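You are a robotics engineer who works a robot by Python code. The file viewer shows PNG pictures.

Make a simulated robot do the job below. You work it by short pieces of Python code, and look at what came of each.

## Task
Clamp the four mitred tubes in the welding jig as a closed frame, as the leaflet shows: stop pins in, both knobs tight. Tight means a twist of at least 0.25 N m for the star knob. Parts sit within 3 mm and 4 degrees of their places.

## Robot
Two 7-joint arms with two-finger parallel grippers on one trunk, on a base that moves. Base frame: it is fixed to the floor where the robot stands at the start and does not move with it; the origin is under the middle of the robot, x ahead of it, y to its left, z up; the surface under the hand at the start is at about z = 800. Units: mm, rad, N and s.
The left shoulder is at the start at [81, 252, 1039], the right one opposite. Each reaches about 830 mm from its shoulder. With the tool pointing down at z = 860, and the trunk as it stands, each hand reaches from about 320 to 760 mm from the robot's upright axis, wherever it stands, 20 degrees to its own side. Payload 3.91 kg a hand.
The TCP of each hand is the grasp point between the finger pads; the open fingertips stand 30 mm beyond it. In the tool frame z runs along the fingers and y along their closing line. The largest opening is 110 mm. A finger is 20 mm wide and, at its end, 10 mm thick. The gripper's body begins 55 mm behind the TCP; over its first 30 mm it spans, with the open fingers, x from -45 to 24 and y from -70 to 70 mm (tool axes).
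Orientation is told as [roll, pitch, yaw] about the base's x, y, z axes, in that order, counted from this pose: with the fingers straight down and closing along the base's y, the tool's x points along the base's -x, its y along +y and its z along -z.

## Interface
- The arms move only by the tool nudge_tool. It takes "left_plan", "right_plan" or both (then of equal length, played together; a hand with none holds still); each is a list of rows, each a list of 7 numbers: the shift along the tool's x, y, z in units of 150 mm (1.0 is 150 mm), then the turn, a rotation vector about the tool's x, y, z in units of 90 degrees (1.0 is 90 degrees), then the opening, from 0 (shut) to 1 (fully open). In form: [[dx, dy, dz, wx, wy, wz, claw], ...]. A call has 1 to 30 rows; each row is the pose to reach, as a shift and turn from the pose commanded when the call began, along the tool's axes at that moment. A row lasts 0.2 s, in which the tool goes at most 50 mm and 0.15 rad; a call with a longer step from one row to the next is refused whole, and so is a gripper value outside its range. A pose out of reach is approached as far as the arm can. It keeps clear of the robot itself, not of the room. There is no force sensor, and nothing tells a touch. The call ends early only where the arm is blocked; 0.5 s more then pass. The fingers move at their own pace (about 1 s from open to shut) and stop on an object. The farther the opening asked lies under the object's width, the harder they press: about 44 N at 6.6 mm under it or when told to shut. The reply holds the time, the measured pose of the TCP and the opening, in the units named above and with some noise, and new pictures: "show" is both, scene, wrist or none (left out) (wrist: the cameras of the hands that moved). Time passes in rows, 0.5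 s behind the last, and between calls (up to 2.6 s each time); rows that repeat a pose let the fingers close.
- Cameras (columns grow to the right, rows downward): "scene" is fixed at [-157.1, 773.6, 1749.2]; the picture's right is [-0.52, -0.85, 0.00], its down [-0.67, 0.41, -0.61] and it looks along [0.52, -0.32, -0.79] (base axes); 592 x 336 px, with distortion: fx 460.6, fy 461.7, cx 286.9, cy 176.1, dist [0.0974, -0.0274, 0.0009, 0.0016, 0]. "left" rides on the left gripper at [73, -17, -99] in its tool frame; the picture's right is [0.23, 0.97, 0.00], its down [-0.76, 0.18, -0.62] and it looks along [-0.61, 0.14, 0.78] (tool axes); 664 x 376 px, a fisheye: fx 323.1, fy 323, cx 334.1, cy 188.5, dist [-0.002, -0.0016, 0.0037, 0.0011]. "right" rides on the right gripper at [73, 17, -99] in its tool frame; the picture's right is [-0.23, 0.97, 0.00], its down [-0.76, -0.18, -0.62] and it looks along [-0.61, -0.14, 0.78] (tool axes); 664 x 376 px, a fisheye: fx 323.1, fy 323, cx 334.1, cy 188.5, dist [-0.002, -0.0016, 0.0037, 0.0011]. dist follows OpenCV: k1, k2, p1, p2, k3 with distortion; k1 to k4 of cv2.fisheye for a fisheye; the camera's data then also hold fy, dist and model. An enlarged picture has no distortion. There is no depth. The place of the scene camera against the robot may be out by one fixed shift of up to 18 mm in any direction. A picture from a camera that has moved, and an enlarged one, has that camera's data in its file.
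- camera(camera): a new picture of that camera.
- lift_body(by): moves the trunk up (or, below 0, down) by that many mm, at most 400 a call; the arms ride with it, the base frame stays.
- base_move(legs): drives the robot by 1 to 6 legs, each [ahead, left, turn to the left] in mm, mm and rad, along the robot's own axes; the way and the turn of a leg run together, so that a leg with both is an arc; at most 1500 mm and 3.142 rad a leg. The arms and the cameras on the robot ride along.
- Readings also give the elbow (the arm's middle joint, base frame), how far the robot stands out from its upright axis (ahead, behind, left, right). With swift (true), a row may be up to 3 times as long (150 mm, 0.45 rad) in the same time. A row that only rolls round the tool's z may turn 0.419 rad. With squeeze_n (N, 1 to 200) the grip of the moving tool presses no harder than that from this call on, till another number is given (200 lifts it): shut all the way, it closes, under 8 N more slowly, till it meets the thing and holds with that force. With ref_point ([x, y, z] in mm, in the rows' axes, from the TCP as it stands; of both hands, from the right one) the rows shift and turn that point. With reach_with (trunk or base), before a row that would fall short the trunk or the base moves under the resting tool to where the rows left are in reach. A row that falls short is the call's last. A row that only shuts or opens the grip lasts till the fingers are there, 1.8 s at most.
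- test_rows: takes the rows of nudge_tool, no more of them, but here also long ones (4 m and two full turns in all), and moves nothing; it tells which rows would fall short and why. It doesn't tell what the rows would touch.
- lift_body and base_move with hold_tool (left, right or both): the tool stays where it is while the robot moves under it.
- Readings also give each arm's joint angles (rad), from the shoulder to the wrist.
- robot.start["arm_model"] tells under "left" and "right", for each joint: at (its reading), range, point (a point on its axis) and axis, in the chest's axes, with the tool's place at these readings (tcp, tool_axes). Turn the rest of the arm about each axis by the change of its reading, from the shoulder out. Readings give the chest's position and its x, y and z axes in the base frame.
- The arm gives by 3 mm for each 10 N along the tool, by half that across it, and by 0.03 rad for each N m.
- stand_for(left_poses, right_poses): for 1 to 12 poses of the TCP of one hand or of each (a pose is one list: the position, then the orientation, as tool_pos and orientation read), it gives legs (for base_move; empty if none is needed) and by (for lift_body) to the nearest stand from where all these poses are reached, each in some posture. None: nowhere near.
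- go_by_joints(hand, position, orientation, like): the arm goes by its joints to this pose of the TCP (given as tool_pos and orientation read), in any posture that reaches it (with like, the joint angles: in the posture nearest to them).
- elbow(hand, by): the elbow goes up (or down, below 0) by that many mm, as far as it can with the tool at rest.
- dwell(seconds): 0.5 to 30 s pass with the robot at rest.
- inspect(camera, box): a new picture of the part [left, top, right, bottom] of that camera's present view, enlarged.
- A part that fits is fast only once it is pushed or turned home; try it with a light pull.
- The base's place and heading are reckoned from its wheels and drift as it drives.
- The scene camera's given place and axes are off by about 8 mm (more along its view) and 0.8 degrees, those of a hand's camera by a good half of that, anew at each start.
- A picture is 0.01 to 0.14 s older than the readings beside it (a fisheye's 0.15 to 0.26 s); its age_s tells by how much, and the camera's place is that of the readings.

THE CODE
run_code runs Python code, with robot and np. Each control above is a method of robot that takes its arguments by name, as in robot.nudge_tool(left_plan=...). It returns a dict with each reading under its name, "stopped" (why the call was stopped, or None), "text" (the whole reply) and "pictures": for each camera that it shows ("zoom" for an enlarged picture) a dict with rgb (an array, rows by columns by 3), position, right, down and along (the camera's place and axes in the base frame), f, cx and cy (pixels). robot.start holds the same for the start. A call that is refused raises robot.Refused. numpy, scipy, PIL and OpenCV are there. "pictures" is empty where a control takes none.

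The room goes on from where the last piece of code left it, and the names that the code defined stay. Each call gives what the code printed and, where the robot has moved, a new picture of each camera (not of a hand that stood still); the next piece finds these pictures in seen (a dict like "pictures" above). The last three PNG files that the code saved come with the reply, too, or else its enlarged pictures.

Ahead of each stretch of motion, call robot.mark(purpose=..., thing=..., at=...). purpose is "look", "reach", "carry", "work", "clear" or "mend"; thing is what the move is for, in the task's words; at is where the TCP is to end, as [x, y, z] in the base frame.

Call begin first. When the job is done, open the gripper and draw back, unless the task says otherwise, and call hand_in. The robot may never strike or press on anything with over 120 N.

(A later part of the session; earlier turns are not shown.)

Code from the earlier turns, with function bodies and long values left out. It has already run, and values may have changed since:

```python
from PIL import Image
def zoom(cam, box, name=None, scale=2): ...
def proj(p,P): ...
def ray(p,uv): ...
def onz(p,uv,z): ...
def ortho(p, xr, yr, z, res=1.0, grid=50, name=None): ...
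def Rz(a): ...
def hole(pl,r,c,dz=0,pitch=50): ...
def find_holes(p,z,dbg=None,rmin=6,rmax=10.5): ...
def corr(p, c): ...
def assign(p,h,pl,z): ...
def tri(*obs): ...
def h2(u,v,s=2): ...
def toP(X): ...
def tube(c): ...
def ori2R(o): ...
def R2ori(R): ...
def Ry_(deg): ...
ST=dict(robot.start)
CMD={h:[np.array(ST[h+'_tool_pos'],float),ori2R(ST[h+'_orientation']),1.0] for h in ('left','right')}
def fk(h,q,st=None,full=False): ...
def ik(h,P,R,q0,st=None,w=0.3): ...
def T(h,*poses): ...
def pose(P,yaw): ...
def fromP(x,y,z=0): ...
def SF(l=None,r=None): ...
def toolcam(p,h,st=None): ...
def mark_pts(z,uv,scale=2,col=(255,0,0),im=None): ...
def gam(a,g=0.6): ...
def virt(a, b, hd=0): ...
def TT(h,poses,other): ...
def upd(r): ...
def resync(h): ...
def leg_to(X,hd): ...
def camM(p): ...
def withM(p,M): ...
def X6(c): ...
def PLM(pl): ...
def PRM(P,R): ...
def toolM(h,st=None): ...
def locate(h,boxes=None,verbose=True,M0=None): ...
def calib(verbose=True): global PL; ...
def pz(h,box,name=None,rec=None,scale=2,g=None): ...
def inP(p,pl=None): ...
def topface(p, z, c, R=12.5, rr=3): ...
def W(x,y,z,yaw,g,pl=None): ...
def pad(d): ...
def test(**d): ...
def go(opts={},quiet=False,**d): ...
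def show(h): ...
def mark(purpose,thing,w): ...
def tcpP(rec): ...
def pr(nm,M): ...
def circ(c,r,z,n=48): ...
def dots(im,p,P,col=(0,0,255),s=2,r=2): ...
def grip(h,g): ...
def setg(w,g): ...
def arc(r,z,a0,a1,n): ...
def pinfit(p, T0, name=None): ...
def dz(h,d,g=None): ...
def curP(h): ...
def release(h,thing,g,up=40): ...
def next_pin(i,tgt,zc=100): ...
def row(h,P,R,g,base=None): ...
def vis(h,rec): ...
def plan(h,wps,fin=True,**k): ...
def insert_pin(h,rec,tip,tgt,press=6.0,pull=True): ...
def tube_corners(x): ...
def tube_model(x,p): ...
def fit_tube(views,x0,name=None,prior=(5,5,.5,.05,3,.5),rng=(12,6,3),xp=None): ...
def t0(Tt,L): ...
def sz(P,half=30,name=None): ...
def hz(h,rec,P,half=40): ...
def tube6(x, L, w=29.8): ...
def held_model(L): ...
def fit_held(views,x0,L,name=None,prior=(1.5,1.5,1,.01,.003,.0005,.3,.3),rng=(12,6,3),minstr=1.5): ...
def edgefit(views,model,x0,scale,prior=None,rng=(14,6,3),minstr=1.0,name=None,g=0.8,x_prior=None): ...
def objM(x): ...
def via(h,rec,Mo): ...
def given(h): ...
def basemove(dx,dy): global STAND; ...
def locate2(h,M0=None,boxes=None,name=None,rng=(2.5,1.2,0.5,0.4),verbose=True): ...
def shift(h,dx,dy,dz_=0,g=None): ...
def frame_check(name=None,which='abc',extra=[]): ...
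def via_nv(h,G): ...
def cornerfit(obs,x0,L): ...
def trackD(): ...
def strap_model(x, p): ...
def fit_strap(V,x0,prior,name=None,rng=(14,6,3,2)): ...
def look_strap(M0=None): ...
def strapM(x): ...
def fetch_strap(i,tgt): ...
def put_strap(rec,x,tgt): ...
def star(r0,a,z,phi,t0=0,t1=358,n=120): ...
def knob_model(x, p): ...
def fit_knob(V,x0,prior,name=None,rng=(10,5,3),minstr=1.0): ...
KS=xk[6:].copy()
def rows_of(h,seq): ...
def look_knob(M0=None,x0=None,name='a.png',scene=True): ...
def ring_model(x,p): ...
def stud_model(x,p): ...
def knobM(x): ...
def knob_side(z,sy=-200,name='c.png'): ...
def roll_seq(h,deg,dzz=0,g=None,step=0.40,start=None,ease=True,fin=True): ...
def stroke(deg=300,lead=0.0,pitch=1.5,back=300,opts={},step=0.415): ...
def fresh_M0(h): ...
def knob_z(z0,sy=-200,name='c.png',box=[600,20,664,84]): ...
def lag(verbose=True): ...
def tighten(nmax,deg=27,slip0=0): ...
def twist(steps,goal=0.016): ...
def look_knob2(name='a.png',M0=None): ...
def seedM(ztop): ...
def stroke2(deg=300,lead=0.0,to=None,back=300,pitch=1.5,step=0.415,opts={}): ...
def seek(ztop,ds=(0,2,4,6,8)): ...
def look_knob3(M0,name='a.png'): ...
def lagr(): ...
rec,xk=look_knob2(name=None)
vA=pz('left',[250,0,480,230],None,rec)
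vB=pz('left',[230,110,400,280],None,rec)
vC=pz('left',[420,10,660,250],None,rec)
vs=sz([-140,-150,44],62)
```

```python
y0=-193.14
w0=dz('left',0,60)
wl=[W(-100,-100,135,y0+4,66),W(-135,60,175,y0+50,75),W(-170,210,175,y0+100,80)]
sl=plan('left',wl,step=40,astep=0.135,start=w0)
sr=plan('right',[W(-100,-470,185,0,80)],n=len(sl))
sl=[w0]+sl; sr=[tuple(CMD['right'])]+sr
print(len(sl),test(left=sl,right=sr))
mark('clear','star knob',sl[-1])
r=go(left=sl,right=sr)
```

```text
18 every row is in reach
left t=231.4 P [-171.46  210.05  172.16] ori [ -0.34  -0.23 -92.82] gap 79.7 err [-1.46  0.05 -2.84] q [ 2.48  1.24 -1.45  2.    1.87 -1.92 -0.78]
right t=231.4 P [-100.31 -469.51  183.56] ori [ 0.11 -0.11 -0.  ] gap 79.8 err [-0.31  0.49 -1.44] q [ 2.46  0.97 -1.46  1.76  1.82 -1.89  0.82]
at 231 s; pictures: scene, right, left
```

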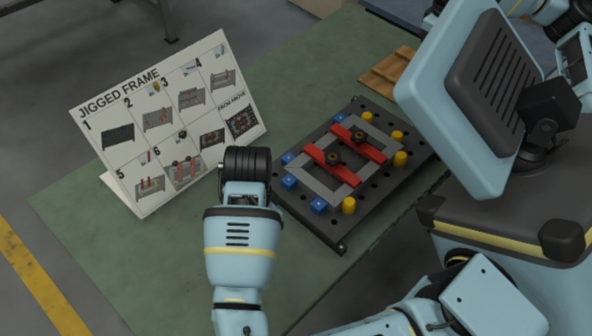

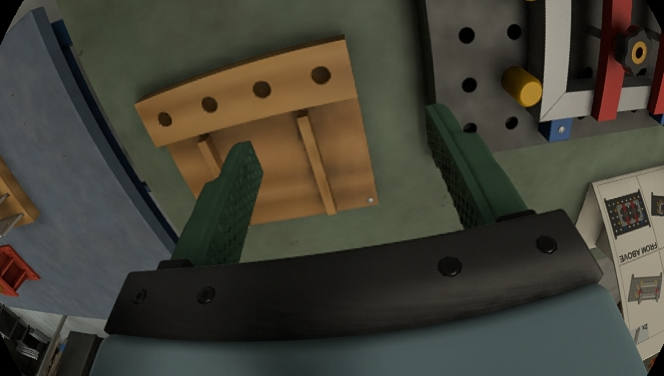

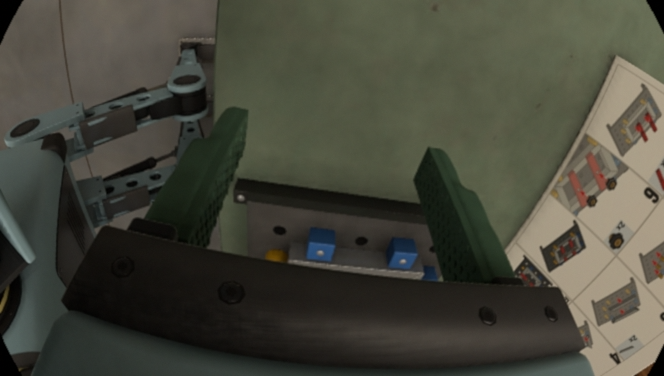

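```python
out=frame_check('c.png','abcd')
vs=sz([-100,-160,30],110,'a.png'); v6=sz([-100,-150,44],62)
st1=fit_strap([v6],[-100,-200,44,0,0,0,27.95,6.35,170],(2,2,.05,.05,.001,.001,.01,.01,.01))
st2=fit_strap([v6],[-100,-100,44,0,0,0,27.95,6.35,170],(2,2,.05,.05,.001,.001,.01,.01,.01))
for y,l in ((-200,56.3),(-100,18.2)):
    v=sz([-100,y,68],18)
    fit_knob([v],[-100,y,71.6,np.radians(l),0,0,*KS],(.2,.2,2,.2,.002,.002,.01,.01,.01,.01,.01),None,rng=(16,8,4,2))
z=robot.inspect(camera='scene',box=[190,90,275,160])['pictures']['zoom']['rgb']; Image.fromarray(z).save('b.png')
```

```text
a tube top [-170.26 -149.9    29.7 ] normal 180.08 tilt [0. 0.] w,dL [29.6   0.03] res 0.26 211
b tube top [ -30.1  -150.51   29.7 ] normal 0.03 tilt [-0. -0.] w,dL [29.64  0.03] res 0.24 204
c tube top [-100.69 -268.69   29.7 ] normal -89.87 tilt [-0. -0.] w,dL [29.79 -0.03] res 0.28 328
d tube top [-98.5  -30.41  29.7 ] normal 90.13 tilt [0. 0.] w,dL [29.71 -0.  ] res 0.24 282
strap [ -99.8  -199.68   44.  ] ang/tilt [ 0.02 -0.   -0.  ] w,r,L [ 27.95   6.35 170.  ] res 0.27 166
strap [-99.37 -99.34  44.  ] ang/tilt [-0.05 -0.   -0.  ] w,r,L [ 27.95   6.35 170.  ] res 0.24 157
knob [-100.12 -200.11   72.32] lobe 56.3 tilt [0.03 0.02] shape [19.09  1.86 10.39  5.36  0.3 ] res 0.39 141
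knob [-100.11 -100.14   72.27] lobe 18.1 tilt [0.05 0.03] shape [19.09  1.86 10.39  5.36  0.3 ] res 0.42 152
at 231 s; pictures: c.png, a.png, b.png
```

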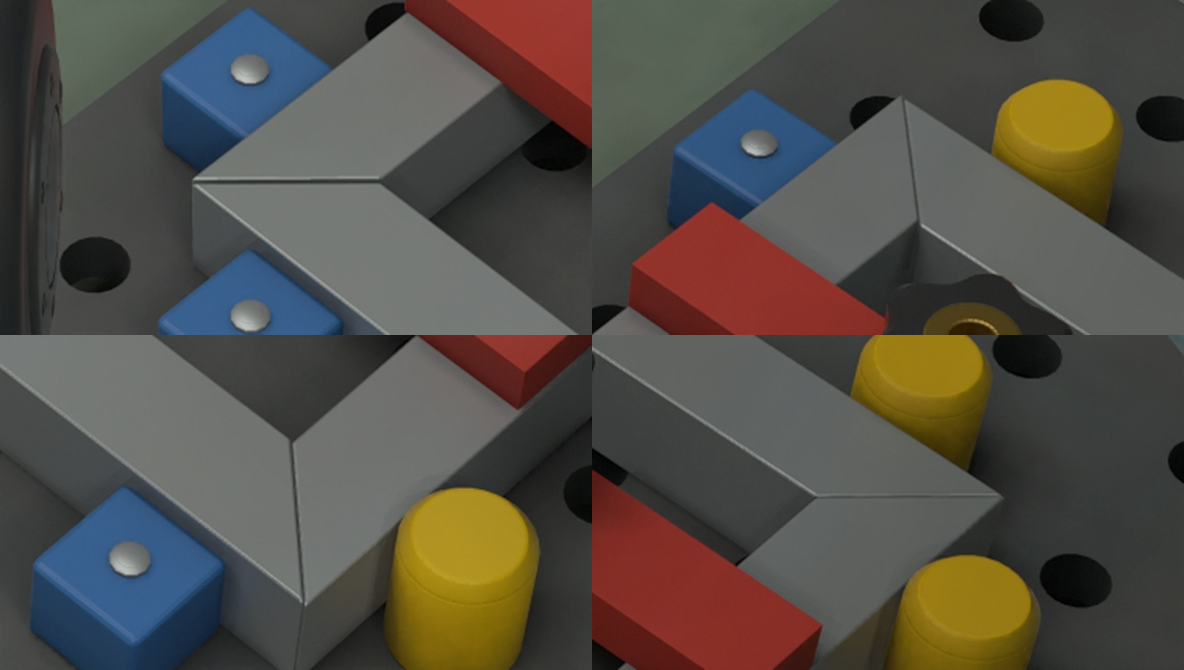

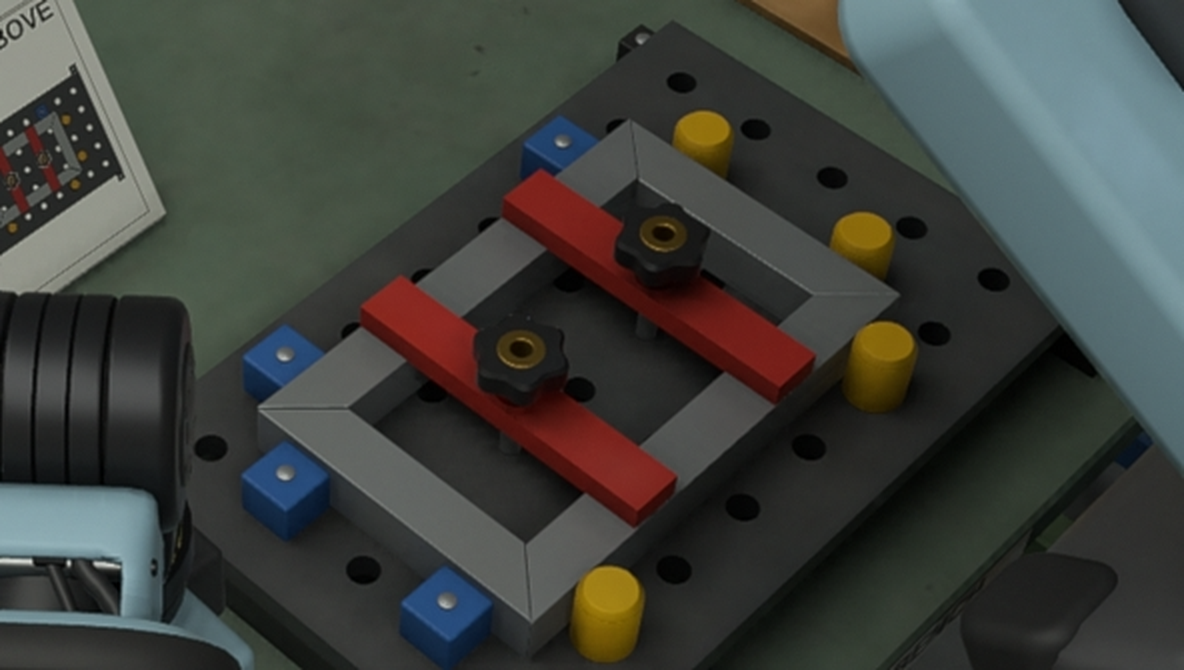

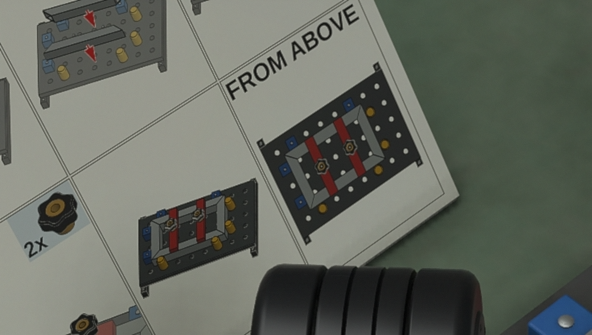

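Request:
hand_in()

```text
Handed in.
```

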